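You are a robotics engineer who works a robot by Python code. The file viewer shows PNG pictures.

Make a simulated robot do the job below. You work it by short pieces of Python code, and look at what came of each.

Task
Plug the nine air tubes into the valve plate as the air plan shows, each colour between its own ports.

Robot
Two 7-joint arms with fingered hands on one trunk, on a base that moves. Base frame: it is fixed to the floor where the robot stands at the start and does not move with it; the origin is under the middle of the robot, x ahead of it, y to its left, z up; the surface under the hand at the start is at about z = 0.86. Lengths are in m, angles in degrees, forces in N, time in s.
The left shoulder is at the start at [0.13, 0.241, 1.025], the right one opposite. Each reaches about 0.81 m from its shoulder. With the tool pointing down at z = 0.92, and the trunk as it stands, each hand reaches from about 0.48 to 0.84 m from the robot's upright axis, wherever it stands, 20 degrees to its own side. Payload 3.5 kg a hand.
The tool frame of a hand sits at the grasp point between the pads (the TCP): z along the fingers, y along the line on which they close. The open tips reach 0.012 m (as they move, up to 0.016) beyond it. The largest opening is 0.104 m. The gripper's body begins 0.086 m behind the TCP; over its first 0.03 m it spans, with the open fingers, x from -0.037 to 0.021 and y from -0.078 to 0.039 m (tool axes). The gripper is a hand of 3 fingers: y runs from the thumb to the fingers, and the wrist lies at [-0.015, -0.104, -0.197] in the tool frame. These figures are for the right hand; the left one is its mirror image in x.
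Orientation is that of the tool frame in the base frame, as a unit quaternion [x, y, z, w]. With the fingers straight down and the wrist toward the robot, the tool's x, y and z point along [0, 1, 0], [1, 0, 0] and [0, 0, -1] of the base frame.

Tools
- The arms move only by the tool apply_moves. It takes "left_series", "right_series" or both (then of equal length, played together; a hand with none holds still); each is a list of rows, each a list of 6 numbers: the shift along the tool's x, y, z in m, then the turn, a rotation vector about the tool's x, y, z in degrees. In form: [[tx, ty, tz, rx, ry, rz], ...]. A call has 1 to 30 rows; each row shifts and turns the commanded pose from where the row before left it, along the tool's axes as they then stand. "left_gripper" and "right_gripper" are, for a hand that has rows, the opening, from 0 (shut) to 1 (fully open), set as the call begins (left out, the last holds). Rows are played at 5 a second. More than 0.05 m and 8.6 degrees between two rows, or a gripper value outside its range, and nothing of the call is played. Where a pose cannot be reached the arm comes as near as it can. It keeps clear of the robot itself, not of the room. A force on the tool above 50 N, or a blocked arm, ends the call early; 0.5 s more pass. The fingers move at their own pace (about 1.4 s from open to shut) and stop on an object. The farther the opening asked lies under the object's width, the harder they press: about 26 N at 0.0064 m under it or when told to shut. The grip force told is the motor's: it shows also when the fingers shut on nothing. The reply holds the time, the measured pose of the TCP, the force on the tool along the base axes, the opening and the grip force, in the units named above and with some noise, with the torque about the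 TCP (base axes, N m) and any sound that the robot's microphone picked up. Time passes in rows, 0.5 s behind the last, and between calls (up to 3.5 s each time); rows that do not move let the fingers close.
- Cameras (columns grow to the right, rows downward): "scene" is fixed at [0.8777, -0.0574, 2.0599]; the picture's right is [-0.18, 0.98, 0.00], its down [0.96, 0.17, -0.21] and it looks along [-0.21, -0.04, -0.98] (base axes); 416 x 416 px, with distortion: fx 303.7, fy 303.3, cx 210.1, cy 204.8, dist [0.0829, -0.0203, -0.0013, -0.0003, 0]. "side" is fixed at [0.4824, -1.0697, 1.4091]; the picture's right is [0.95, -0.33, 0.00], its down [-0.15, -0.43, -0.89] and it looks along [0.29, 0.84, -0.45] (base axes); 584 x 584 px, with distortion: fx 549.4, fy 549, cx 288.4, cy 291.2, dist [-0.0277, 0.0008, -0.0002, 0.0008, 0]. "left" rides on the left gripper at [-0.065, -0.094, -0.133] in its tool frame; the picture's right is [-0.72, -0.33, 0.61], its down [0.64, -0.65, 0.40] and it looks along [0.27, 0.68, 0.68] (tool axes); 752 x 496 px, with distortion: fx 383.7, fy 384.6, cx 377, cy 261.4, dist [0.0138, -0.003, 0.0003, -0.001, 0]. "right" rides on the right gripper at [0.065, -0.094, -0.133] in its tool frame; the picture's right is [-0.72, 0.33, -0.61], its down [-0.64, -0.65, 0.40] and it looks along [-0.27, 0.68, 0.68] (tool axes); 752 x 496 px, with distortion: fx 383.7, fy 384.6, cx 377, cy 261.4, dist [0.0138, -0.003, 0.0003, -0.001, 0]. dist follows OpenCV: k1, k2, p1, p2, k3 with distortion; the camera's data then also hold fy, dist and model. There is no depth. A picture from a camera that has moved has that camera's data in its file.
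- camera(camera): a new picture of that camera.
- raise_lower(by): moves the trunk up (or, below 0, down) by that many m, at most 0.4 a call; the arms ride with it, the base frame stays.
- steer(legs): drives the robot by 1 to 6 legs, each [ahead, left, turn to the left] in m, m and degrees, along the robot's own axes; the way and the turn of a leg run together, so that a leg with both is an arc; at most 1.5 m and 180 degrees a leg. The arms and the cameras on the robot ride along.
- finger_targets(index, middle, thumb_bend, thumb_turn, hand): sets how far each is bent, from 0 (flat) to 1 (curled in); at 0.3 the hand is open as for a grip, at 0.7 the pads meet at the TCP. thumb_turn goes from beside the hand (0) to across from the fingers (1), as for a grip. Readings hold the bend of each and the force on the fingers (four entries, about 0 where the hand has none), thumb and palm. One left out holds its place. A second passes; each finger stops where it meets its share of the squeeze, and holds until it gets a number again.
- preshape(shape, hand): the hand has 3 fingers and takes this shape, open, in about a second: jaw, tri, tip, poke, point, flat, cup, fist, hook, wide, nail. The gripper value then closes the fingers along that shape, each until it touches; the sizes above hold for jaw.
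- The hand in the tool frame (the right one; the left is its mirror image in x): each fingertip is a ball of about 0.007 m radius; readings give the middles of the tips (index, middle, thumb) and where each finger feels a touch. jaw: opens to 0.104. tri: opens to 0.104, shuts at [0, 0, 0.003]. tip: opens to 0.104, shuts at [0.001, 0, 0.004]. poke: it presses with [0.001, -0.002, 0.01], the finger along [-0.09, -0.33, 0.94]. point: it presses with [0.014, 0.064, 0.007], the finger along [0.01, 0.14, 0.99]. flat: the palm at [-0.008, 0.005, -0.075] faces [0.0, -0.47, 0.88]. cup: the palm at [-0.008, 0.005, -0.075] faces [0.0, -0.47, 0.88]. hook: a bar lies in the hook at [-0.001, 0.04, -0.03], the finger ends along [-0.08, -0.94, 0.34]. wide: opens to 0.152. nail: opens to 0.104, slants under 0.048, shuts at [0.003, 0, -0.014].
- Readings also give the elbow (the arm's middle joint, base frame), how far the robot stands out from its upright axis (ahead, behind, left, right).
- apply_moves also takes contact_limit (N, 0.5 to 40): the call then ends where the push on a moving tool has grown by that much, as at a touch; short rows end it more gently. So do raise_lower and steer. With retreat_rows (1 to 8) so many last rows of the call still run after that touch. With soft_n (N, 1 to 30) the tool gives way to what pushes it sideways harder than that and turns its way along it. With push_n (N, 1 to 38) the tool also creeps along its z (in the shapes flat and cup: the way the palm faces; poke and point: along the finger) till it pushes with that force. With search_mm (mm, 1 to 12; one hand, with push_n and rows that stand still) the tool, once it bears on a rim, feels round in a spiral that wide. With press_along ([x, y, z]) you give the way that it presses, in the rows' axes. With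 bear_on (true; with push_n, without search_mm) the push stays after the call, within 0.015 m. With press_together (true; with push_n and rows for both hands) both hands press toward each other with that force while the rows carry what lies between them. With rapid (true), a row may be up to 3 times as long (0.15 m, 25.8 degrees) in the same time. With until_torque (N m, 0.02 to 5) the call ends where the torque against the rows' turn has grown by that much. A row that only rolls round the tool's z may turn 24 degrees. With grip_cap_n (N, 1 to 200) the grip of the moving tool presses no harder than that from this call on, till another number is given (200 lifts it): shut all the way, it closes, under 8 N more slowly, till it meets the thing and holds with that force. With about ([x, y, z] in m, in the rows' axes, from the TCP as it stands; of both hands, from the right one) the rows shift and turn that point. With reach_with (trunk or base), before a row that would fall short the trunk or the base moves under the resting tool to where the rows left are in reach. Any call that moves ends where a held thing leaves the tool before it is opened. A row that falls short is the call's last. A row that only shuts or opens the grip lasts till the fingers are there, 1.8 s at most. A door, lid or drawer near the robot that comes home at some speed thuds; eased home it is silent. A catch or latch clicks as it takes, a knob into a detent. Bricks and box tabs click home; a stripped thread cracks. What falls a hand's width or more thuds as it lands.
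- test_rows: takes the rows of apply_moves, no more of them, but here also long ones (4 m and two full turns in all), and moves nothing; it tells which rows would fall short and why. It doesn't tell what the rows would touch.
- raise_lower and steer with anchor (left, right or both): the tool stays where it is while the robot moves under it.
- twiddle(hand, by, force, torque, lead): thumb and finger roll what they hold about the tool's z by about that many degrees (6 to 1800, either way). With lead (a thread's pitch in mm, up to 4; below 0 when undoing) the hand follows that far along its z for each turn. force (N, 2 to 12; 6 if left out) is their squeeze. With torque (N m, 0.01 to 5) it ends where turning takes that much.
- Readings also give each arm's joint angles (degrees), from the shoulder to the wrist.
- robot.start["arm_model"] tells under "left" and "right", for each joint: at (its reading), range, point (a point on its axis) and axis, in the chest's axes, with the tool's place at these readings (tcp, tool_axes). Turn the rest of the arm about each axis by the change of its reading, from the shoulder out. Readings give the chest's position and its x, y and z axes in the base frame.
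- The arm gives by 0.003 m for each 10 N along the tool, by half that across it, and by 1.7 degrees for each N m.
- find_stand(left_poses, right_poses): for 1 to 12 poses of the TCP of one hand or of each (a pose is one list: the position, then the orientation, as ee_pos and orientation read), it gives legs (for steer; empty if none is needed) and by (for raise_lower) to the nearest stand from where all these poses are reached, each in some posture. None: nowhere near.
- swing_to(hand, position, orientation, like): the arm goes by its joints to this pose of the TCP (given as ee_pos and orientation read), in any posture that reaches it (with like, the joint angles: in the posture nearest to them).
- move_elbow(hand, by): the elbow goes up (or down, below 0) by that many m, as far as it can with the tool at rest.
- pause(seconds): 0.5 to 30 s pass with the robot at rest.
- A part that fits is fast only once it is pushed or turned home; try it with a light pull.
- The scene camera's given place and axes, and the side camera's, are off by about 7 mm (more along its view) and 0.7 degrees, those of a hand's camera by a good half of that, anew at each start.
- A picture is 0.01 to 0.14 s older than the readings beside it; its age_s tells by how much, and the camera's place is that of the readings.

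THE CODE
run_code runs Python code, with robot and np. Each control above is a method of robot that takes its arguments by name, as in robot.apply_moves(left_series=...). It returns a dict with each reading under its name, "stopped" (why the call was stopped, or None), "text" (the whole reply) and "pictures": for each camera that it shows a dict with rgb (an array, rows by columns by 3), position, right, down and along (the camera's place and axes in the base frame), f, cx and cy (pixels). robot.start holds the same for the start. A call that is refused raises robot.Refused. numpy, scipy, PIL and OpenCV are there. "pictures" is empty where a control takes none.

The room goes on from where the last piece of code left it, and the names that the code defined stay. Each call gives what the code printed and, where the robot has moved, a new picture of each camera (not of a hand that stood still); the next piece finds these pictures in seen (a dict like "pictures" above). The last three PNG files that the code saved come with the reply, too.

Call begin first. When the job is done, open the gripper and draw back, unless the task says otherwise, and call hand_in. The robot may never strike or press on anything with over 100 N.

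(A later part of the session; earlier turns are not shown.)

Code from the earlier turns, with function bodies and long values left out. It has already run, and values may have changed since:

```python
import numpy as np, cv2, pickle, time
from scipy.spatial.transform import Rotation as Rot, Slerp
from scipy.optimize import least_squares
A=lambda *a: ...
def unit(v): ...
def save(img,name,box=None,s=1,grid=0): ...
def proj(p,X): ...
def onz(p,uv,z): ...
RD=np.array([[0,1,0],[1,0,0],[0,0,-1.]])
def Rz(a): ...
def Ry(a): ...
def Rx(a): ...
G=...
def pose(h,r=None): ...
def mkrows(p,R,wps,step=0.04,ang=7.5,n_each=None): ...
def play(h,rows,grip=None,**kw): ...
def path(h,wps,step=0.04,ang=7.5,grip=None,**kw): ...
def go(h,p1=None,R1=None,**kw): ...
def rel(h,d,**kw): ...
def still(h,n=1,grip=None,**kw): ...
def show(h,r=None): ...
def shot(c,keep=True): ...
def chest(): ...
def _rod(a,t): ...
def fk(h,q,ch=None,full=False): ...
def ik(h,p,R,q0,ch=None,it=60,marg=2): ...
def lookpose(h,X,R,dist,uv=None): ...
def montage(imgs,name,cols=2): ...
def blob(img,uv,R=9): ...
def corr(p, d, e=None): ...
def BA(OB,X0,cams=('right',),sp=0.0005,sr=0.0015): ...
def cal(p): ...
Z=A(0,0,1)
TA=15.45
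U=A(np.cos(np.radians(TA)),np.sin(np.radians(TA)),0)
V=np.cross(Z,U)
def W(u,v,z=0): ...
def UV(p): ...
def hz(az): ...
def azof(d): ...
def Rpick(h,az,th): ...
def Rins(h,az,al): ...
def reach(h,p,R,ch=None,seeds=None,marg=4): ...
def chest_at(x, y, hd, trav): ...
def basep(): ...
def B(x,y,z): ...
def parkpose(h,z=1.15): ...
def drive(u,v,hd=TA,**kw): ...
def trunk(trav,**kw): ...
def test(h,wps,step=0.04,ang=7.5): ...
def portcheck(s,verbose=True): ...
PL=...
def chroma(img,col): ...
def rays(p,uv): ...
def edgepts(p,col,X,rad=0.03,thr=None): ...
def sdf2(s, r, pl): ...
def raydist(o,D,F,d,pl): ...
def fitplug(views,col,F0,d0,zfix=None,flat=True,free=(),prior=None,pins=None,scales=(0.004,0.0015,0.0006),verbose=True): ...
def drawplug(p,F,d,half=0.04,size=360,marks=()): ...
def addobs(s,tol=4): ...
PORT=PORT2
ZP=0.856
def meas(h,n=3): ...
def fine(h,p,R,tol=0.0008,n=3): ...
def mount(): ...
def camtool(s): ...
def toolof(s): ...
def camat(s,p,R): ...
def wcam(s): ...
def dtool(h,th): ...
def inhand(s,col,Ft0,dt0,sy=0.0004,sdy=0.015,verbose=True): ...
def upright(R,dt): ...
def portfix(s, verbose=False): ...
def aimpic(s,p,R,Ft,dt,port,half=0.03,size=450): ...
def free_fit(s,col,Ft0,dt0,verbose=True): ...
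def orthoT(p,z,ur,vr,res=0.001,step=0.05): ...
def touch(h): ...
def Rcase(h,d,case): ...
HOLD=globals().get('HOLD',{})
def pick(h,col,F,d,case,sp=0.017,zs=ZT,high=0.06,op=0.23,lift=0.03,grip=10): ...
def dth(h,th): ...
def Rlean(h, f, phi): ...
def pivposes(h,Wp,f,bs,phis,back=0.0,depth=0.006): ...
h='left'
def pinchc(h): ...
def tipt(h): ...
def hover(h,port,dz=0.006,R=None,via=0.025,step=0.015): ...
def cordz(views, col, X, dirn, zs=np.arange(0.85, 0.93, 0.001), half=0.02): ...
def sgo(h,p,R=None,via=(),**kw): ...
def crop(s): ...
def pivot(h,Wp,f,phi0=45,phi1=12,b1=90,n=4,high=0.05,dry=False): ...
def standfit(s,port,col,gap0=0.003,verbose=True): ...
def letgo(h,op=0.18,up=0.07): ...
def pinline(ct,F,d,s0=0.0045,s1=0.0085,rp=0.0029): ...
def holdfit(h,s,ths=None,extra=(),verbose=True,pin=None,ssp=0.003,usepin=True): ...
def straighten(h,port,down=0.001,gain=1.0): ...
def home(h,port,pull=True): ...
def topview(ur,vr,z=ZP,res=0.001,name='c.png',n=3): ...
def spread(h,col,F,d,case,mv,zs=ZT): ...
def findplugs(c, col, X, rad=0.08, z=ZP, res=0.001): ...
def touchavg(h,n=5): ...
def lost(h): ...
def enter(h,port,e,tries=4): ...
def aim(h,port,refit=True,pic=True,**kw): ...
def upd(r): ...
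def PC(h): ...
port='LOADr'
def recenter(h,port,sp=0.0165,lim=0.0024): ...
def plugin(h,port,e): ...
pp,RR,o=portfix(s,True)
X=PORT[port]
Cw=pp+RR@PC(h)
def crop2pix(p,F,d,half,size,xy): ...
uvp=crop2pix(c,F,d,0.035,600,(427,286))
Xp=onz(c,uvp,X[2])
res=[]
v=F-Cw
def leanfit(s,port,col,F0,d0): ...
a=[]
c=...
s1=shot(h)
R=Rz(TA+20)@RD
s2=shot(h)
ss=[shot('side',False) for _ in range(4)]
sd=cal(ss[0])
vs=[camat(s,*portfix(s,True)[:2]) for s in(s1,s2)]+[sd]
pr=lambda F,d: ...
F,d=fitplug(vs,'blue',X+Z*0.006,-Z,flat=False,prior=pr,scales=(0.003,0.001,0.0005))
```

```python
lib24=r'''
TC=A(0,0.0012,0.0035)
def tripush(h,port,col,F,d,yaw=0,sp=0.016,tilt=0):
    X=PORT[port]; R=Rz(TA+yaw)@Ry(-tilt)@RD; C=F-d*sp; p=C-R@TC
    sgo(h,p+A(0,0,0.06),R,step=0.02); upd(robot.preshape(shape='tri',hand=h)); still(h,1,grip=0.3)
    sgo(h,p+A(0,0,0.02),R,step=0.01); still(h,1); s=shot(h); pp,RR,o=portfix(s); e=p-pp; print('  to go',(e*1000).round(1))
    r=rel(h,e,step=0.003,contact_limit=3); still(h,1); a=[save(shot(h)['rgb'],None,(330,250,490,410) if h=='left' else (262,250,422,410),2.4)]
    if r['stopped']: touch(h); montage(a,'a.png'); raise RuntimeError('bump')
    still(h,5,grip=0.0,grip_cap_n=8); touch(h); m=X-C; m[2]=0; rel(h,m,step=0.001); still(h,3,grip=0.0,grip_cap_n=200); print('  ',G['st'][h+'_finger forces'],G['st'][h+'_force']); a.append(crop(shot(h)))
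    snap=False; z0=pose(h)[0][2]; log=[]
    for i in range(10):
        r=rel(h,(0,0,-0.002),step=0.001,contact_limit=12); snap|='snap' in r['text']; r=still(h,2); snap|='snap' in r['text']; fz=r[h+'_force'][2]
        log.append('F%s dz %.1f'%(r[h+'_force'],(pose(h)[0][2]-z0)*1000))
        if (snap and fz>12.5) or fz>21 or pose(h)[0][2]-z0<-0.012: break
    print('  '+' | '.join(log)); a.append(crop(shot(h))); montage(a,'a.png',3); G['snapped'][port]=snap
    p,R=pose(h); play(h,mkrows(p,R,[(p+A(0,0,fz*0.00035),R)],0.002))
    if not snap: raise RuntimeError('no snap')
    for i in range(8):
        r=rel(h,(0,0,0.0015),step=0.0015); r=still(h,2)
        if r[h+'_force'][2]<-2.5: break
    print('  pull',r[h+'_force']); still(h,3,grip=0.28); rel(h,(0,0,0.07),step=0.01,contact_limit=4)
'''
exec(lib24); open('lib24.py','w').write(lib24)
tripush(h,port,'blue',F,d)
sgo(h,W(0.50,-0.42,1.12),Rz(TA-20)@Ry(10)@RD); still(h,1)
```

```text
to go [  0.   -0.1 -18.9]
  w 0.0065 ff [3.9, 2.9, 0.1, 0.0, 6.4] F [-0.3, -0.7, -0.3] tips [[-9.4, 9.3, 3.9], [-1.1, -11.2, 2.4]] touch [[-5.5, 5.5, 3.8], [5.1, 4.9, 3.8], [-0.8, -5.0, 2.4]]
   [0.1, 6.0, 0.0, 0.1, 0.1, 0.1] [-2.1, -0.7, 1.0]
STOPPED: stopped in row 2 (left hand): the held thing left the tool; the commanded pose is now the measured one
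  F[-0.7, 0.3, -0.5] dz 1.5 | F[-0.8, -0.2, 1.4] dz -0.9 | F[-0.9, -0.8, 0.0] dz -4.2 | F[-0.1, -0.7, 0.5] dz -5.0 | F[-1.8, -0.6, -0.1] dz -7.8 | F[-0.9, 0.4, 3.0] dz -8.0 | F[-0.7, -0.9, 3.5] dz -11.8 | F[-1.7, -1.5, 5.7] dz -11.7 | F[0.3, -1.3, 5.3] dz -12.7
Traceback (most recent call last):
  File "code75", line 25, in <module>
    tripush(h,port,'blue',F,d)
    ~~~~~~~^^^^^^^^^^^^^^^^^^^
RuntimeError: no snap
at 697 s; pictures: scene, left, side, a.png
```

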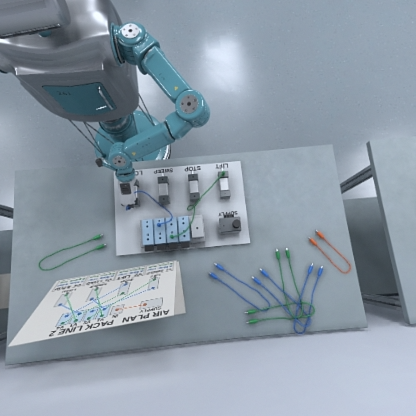

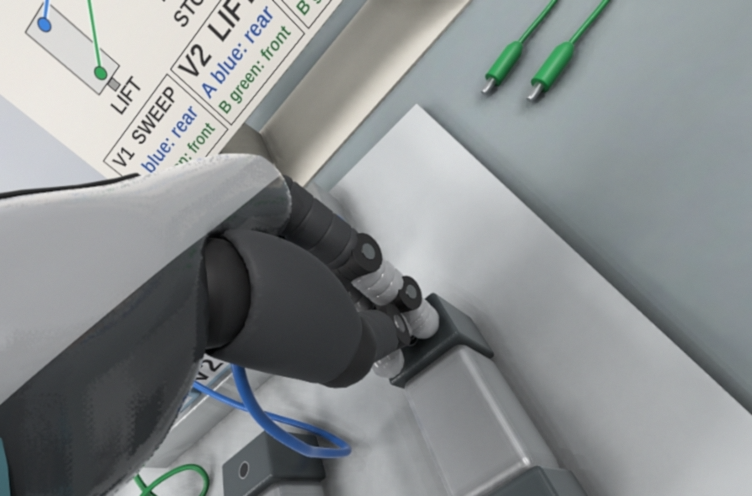

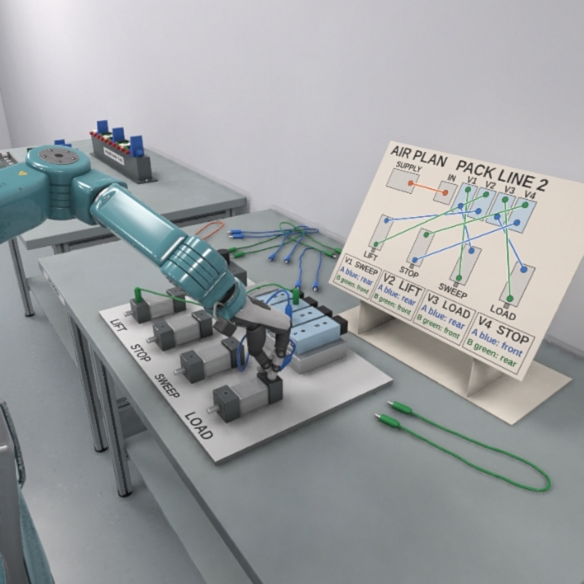

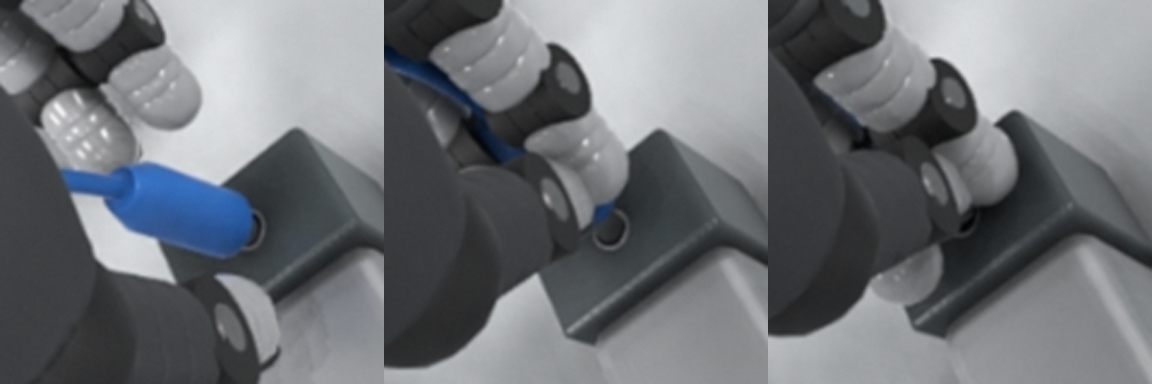

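```python
rel(h,(0,0,0.03),step=0.005); still(h,2); touch(h); print(G['st'][h+'_fingertips'],G['st'][h+'_finger forces'])
ss=[shot('side',False) for _ in range(4)]; im=np.mean([q['rgb'] for q in ss],0).astype(np.uint8)
save(im,'a.png',(200,270,340,420),6,10)
```

```text
w 0.0 ff [0.0, 0.0, 0.0, 0.0, 0.1] F [0.5, 0.8, -0.3] tips [[-9.2, 1.0, 3.6], [-0.1, 4.5, -0.5]] touch None
[[-0.0092, 0.001, 0.0036], [0.0098, -0.0092, -0.0018], [-0.0001, 0.0045, -0.0005]] [0.0, 0.0, 0.0, 0.0, 0.1, 0.1]
at 702 s; pictures: scene, left, side, a.png
```

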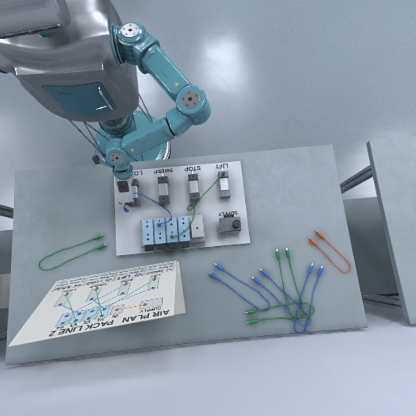

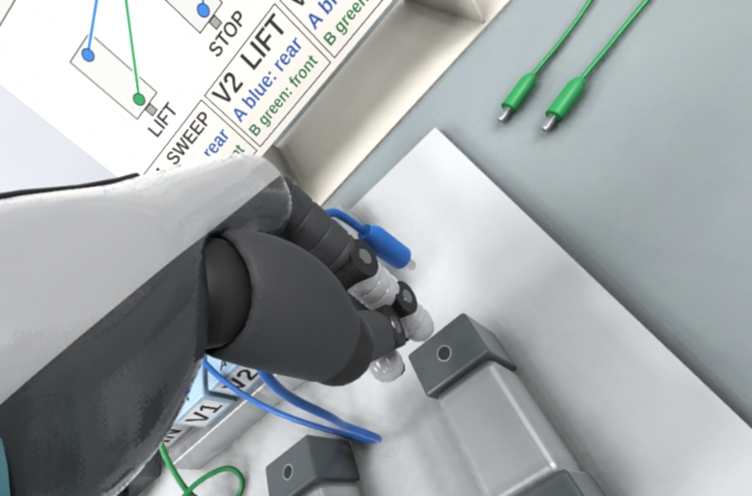

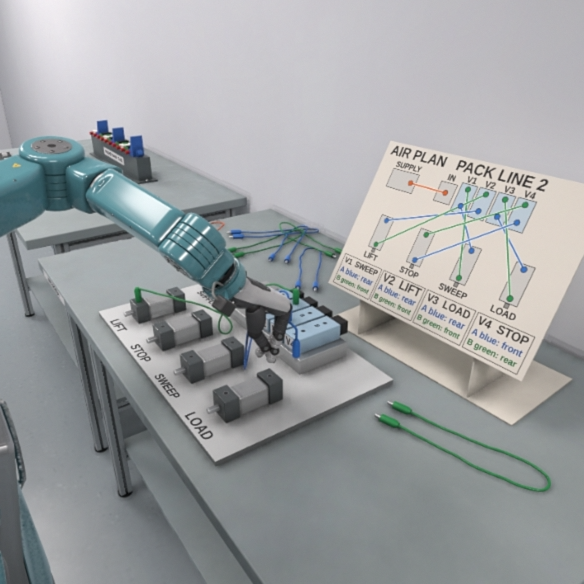

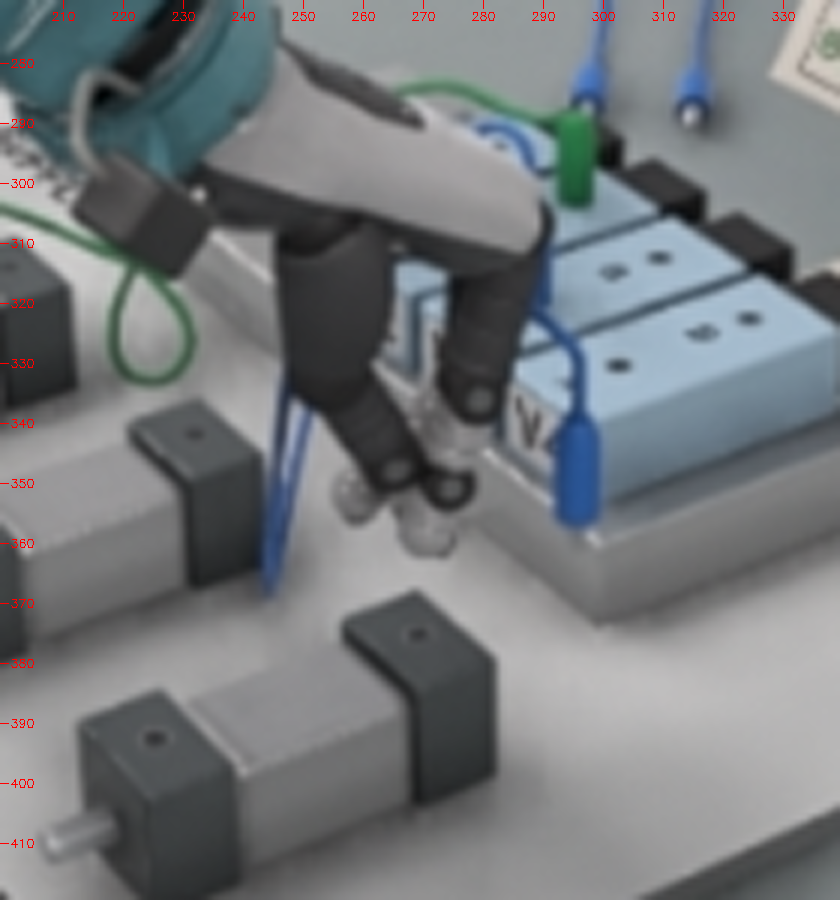

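```python
sgo(h,W(0.55,-0.62,0.96),step=0.012); sgo(h,W(0.53,-0.74,0.93),step=0.012); sgo(h,W(0.52,-0.76,0.875),step=0.008,contact_limit=3); still(h,2)
a=[save(shot('side',False)['rgb'],None,(250,330,450,530),3)]
upd(robot.preshape(shape='flat',hand=h)); a.append(save(shot('side',False)['rgb'],None,(250,330,450,530),3))
montage(a,'a.png')
```

```text
at 714 s; pictures: scene, left, side, a.png
```

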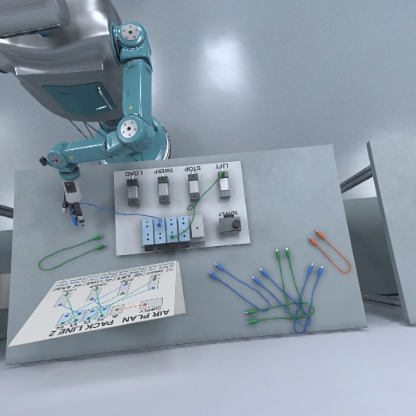

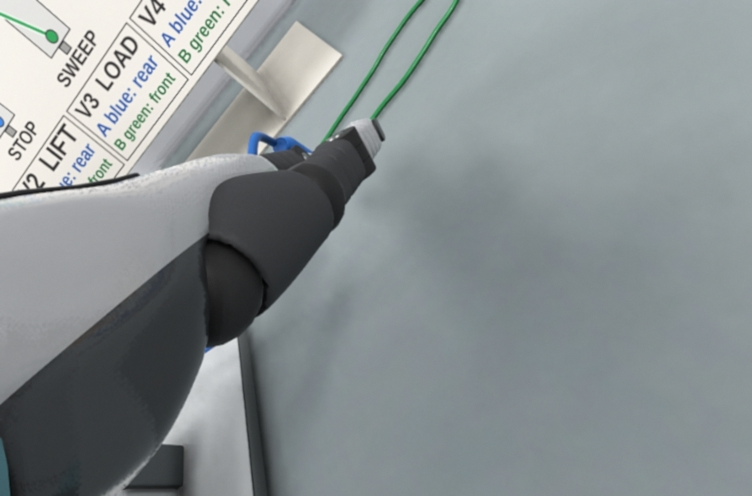

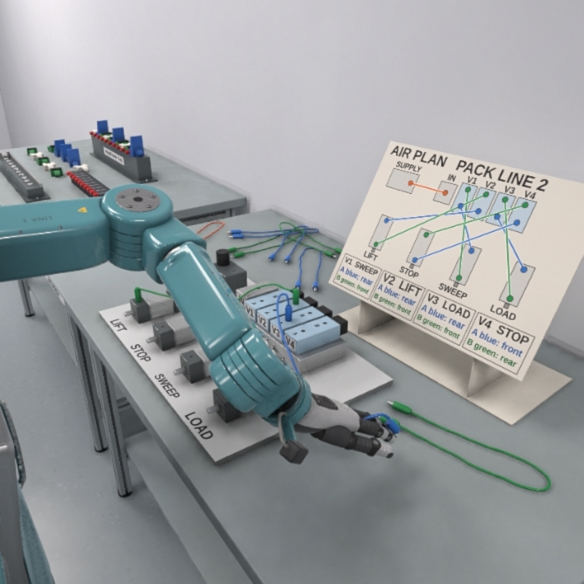

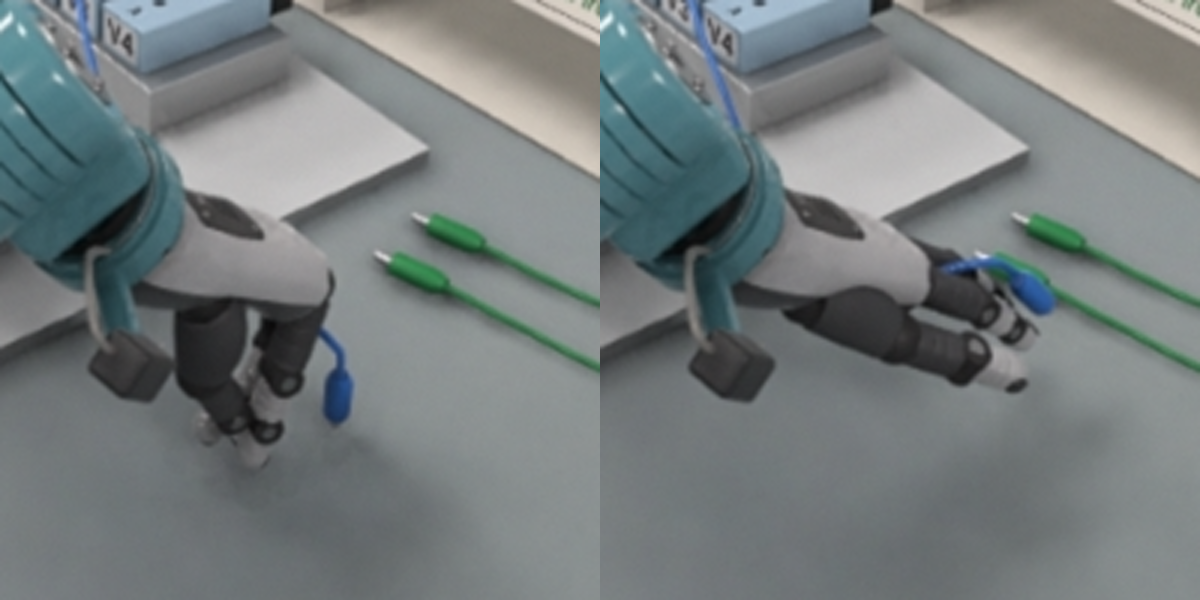

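```python
upd(robot.finger_targets(index=0.65,hand=h)); upd(robot.pause(seconds=1.5)); a=[save(shot('side',False)['rgb'],None,(280,330,480,530),3)]
sgo(h,W(0.49,-0.76,0.92),step=0.01,contact_limit=3); still(h,2); a.append(save(shot('side',False)['rgb'],None,(280,330,480,530),3))
montage(a,'a.png')
```

```text
STOPPED: stopped in row 3 (left hand): the held thing left the tool; the commanded pose is now the measured one
at 720 s; pictures: scene, left, side, a.png
```

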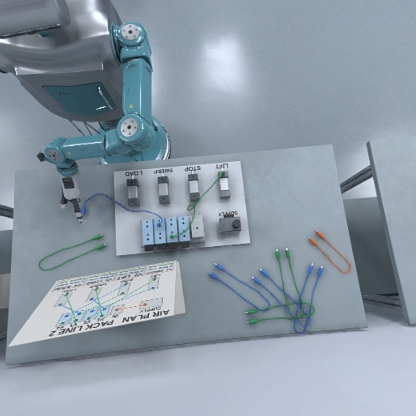

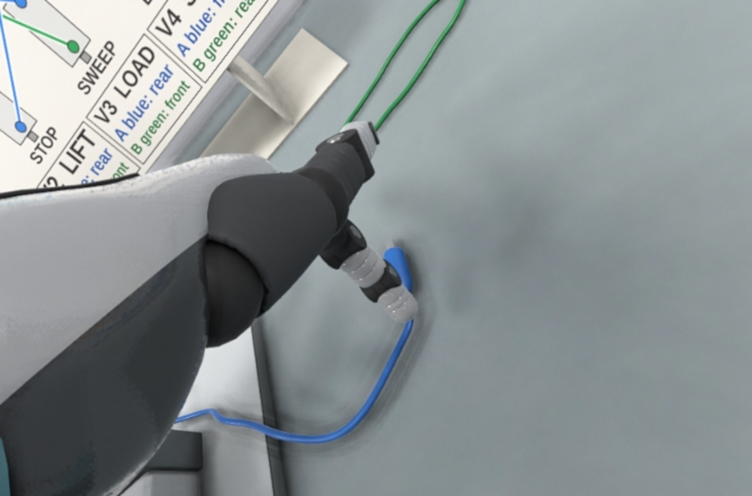

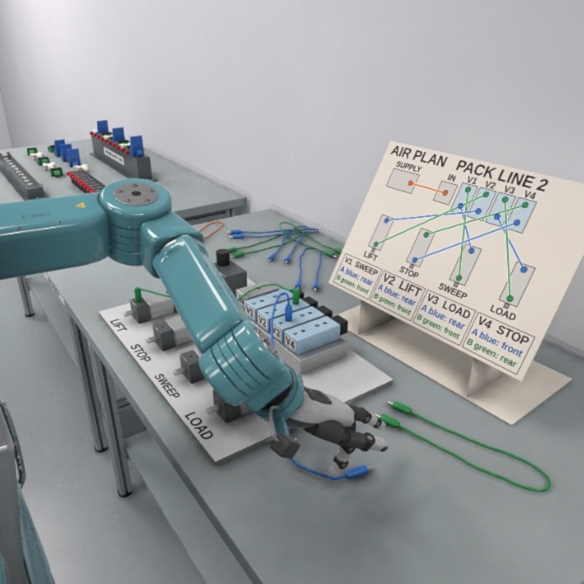

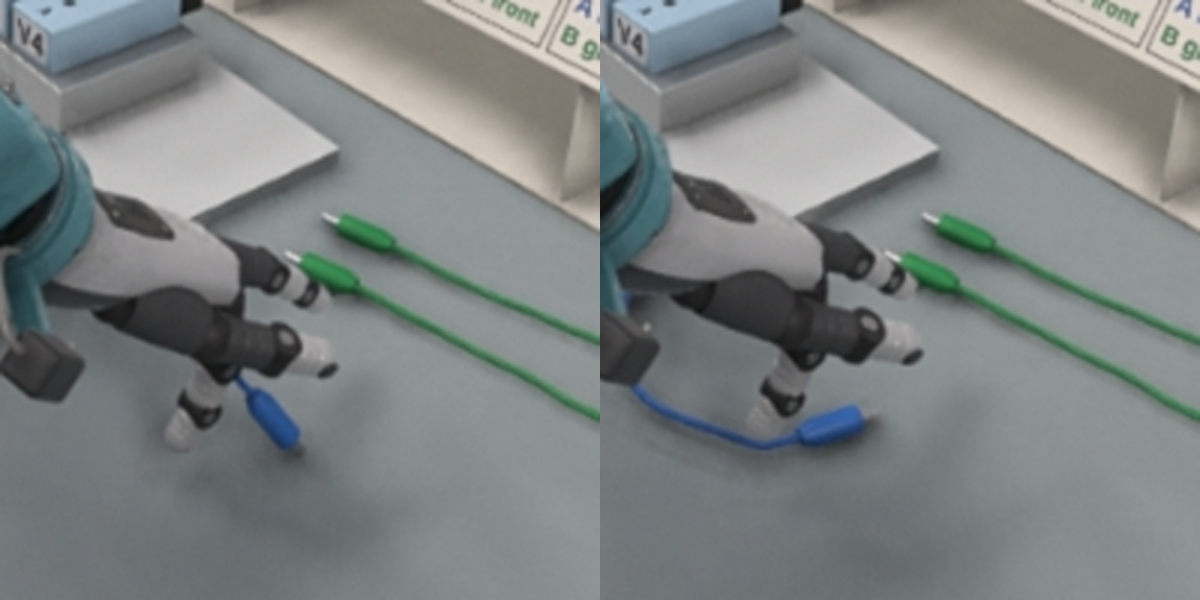

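```python
lib25=r'''
def home(h,port,pull=True):
    H=HOLD[h]; snap=False; still(h,3,grip=0.0,grip_cap_n=200); log=[]; m=np.zeros(3); a=[]; sp0=None
    for i in range(12):
        m[2]=-0.002
        r=rel(h,m,step=0.001,contact_limit=12); sn='snap' in r['text']; r=still(h,2); sn|='snap' in r['text']; snap|=sn
        if lost(h): print(log); raise RuntimeError('lost')
        fz=G['st'][h+'_force'][2]; s=shot(h); F,d=holdfit(h,s,ths=[H['th']-4,H['th']+4],verbose=False,usepin=False); pp,RR,o=portfix(s)
        dw=RR@d; gap=(pp+RR@F-PORT[port])[2]; sp=(F-PC(h))@d; H['sp']=sp; sp0=sp0 or sp; off=np.linalg.norm(F-PC(h)-sp*d)
        log.append('F%s gap %.1f lean %s sp %.1f off %.1f'%(G['st'][h+'_force'],gap*1000,np.degrees(UV(dw)[:2]).round(0),sp*1000,off*1000))
        m=np.zeros(3) if np.hypot(dw[0],dw[1])<0.06 or snap else np.clip(dw*(sp+gap)*0.6,-0.0015,0.0015)
        if (snap and (fz>11 or gap<0.0005)) or fz>19 or sp<0.0108 or sp<sp0-0.004: break
    print('  '+'\n  '.join(log[-4:])); save(drawplug(camtool(s),F,d,0.035,400),'b.png')
    G.setdefault('snapped',{})[port]=snap
    if not snap: raise RuntimeError('no snap')
    p,R=pose(h); play(h,mkrows(p,R,[(p+A(0,0,fz*0.0004),R)],0.002))
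    if pull:
        for i in range(8):
            r=rel(h,(0,0,0.0012),step=0.0015); r=still(h,2)
            if r[h+'_force'][2]<-2.3: break
        s=shot(h); print('  pull',r[h+'_force'],end=''); standfit(s,port,H['col'],0.0)
def plugin(h,port,e):
    e=enter(h,port,e); home(h,port); letgo(h)
def Rcase(h,d,case,tilt=2.5):
    R=Rpick(h,azof(d)+(0 if case=='A' else 180),0); return R@Rx(-tilt)
def portfix(s,verbose=False):
    # refine this picture's tool pose by the free ports that it shows
    p,R=toolof(s); c=camat(s,p,R); o=[]
    for n,X in PORT.items():
        if n in G.get('used',()): continue
        v=X-c['position']
        if v@c['along']<0.05 or -v[2]/np.linalg.norm(v)<0.15: continue
        uv=proj(c,X); rr=int(max(9,min(26,0.0085/np.linalg.norm(v)*384)))
        b=blob(s['rgb'],uv,rr) if (0<uv[0]<752 and 0<uv[1]<496) else None
        if b is not None and np.linalg.norm(b-uv)<max(2.0,0.003/np.linalg.norm(v)*384): o.append((n,b))
    if not o: return p,R,[]
    X=np.array([PORT[n] for n,_ in o]); Uv=np.array([b for _,b in o])
    def f(x): return np.r_[(proj(camat(s,p+x[:3],Rot.from_rotvec(x[3:]).as_matrix()@R),X)-Uv).ravel()/0.25,x[:3]/0.0008,x[3:]/0.002]
    r=least_squares(f,np.zeros(6),x_scale=0.001,loss='cauchy',f_scale=2); x=r.x
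    if verbose: print(' portfix',(x*1000).round(1),[n for n,_ in o],'res',np.abs(r.fun[:-6]*0.25).max().round(2))
    return p+x[:3],Rot.from_rotvec(x[3:]).as_matrix()@R,[n for n,_ in o]
'''
exec(lib25); open('lib25.py','w').write(lib25); G['used'].discard('LOADr'); HOLD.clear()
print('thumb lower?',(Rcase('left',U,'A')@A(0,-1,0))[2],(Rcase('right',U,'A')@A(0,-1,0))[2])
sgo('left',W(0.50,-0.70,1.0),step=0.02); upd(robot.preshape(shape='nail',hand='left')); still('left',1,grip=0.23)
sgo('left',B(0.48,0.36,1.12),Rz(TA)@Ry(12)@RD)
h='right'; upd(robot.preshape(shape='nail',hand=h)); still(h,1,grip=0.23)
sgo(h,B(0.5,-0.28,1.08),Rz(TA-20)@Ry(10)@RD)
R=Rcase(h,U,'A'); sgo(h,W(0.565,-0.76,0.96),R); still(h,1); s=shot(h); show(h)
L=findplugs(wcam(s),'blue',W(0.58,-0.75,ZP),0.08)
```

```text
thumb lower? -0.043619387365336 -0.043619387365336
right t 735.5 p [0.7498, -0.5797, 0.9593] F [-0.2, -0.1, 0.8] T [0.01, 0.01, 0.01] w 0.0233 ff [0.1, 0.0, 0.0, 0.0, 0.0, 0.0] q [108.4, -8.4, -111.8, 56.6, 91.9, -110.9, 149.9]
  plug blue [ 0.5804 -0.7642] az rel -11 score 126
at 736 s; pictures: scene, right, left, side
```

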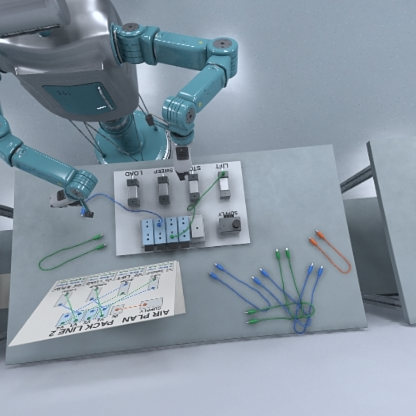

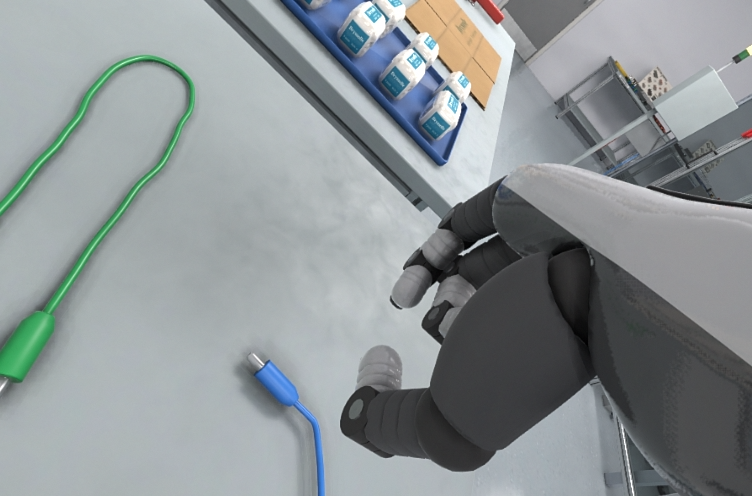

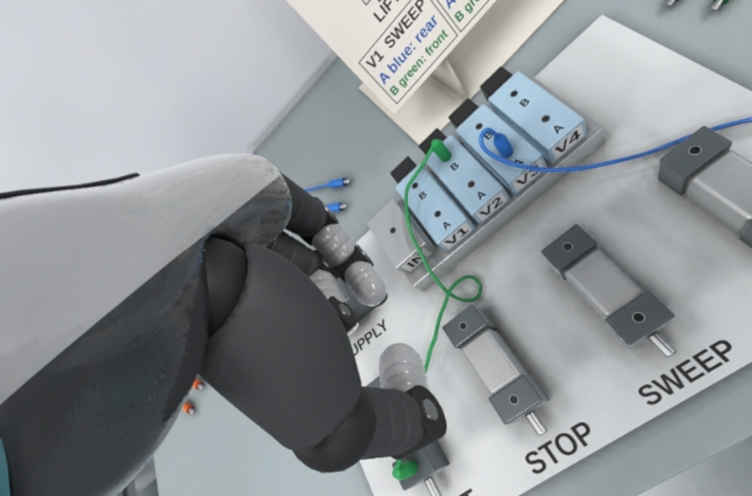

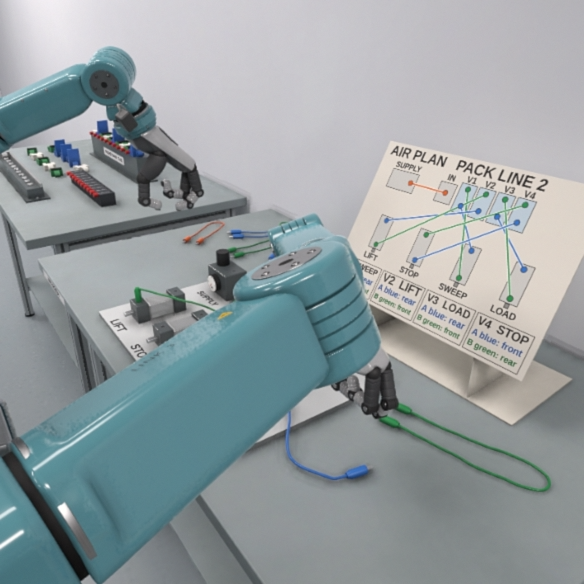

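```python
F,d=L[0]
pick(h,'blue',F,d,'A',sp=0.0155); touchavg(h,4)
sgo(h,W(0.56,-0.72,0.96),step=0.015); sgo(h,W(0.55,-0.66,0.97),Rz(TA)@RD,step=0.015)
pivot(h,PORT['LOADr']-V*0.020,V)
port='LOADr'
hover(h,port,dz=0.008,via=0.012); e=aim(h,port,pic=False); save(G['aimpic'],'c.png')
```

```text
(touch)
  touch z 0.8436 expected 0.842
  w 0.0238 ff [0.0, 0.0, 0.0, 0.1, 0.5] F [0.7, 0.2, 0.2] tips [[3.2, 19.6, -14.0], [1.3, -20.2, -15.4]] touch [None, None, [1.7, -21.5, -6.8]]
  w 0.0079 ff [7.6, 0.1, 0.1, 0.1, 6.0] F [-0.4, -0.6, 3.2] tips [[3.6, 9.6, -13.9], [3.0, -13.1, -16.3]] touch [[4.1, 5.2, -12.0], None, [3.4, -8.2, -15.1]]
  in tool F [ 19.4  -1.  -12.8] d [ 1.    -0.017 -0.   ] pinch at 16.4 mm
  w 0.0072 ff [9.5, 0.1, 0.0, 0.0, 9.5] F [0.7, 0.2, -0.3] tips [[4.5, 8.7, -14.6], [1.9, -13.3, -16.2]] touch [[3.9, 5.1, -14.0], None, [3.0, -8.3, -15.5]]
  touch mid [  3.7  -1.6 -14.5] tips mid [  3.2  -2.3 -15.4] grip 9.5
right hand would fall short: row 6, 7, 8, 9, 10 (row 6: joint 2 at its end (1 is at the shoulder); short by 0.004 m and 4.0 degrees; another posture of the arm reaches the last pose; with reach_with the robot looks for a place from which the rows are in reach)
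right fingertips at the last pose, as now bent (base frame): [[0.704, -0.407, 0.919], [0.695, -0.414, 0.965], [0.683, -0.413, 0.921]]
Traceback (most recent call last):
  File "code80", line 5, in <module>
    pivot(h,PORT['LOADr']-V*0.020,V)
    ~~~~~^^^^^^^^^^^^^^^^^^^^^^^^^^^
RuntimeError: reach
at 753 s; pictures: scene, right, side, a.png
```

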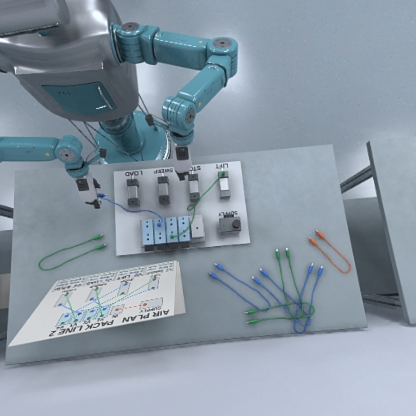

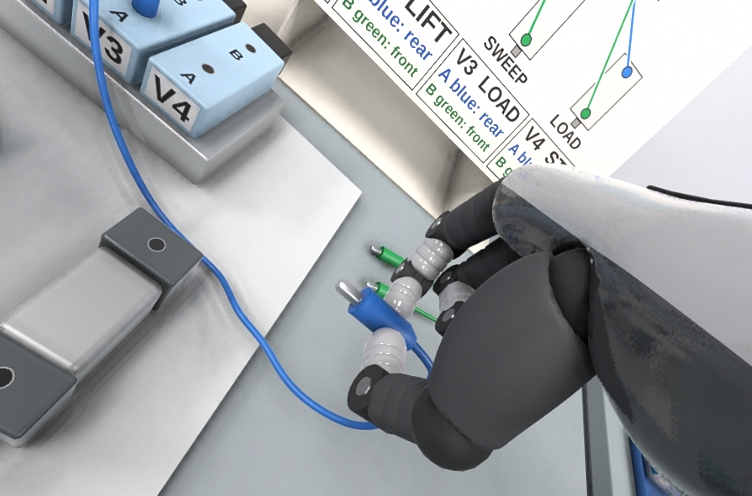

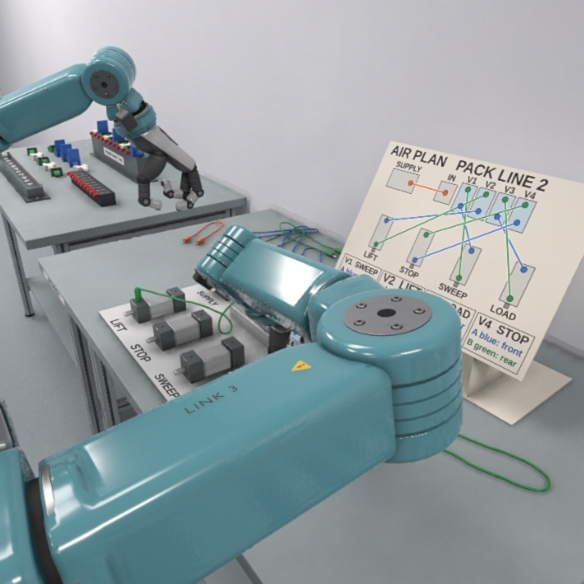

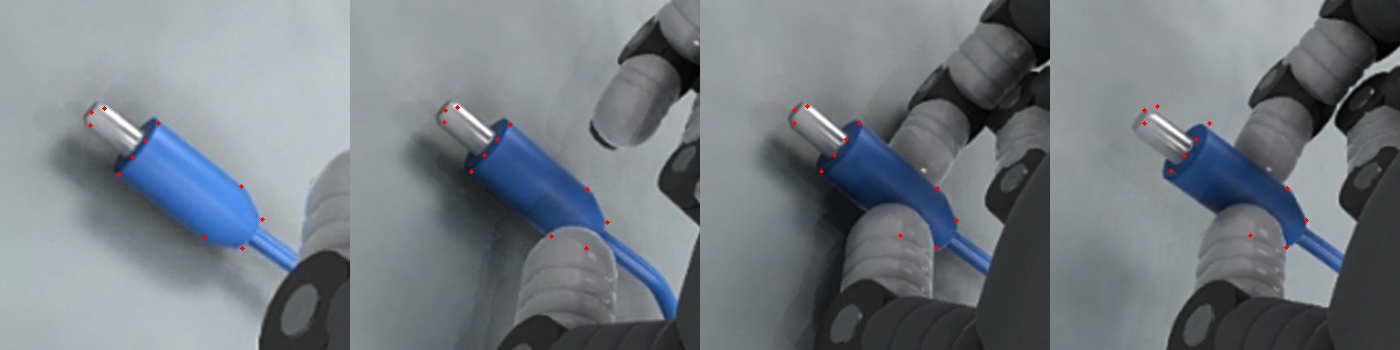

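```python
drive(0.03,-0.50,anchor='right')
s=shot(h); holdfit(h,s,ths=[-10,0,10],usepin=False); HOLD[h]['th']=float(np.clip(HOLD[h]['th'],-10,8))
pivot(h,PORT['LOADr']-V*0.020,V)
port='LOADr'
hover(h,port,dz=0.008,via=0.012); e=aim(h,port,pic=False); save(G['aimpic'],'c.png')
```

```text
base [ 0.0331 -0.4944] 15.9
  hold d [ 1.   -0.01 -0.06] th -3.3 sp 18.0 off [ 0.  -0.2  0.9] tip [ 33.   -2.6 -15.4] score 111 
  w 0.0059 ff [10.1, 0.1, 0.0, 0.1, 9.8] F [2.0, -2.4, -0.3] tips [[4.6, 9.6, -12.1], [4.0, -13.4, -14.7]] touch [[6.4, 5.1, -10.5], None, [5.0, -8.5, -11.7]]
  w 0.0058 ff [9.0, 0.0, 0.0, 0.0, 9.2] F [0.4, -2.8, 0.3] tips [[4.6, 9.6, -12.1], [2.4, -12.9, -15.7]] touch [[2.4, 4.4, -9.1], None, [1.6, -7.7, -10.0]]
  w 0.0059 ff [8.3, 0.0, 0.0, 0.0, 8.2] F [0.0, 0.0, -0.6] tips [[4.6, 9.6, -12.1], [2.4, -12.9, -15.7]] touch [[3.1, 4.2, -9.3], None, [1.9, -7.7, -10.3]]
  hold d [ 0.45 -0.05  0.89] th 63.0 sp 18.4 off [-3.  -0.7  1.5] tip [13.8 -4.2 14. ] score 135 pin 13.7/0.30*
  tip-port [-0.1  1.6  6.6] lean [0.6 0. ] th 63 sp 18.5 off 3.4 ports 4 True Fz 0.7
at 772 s; pictures: scene, right, left, side, b.png, c.png
```

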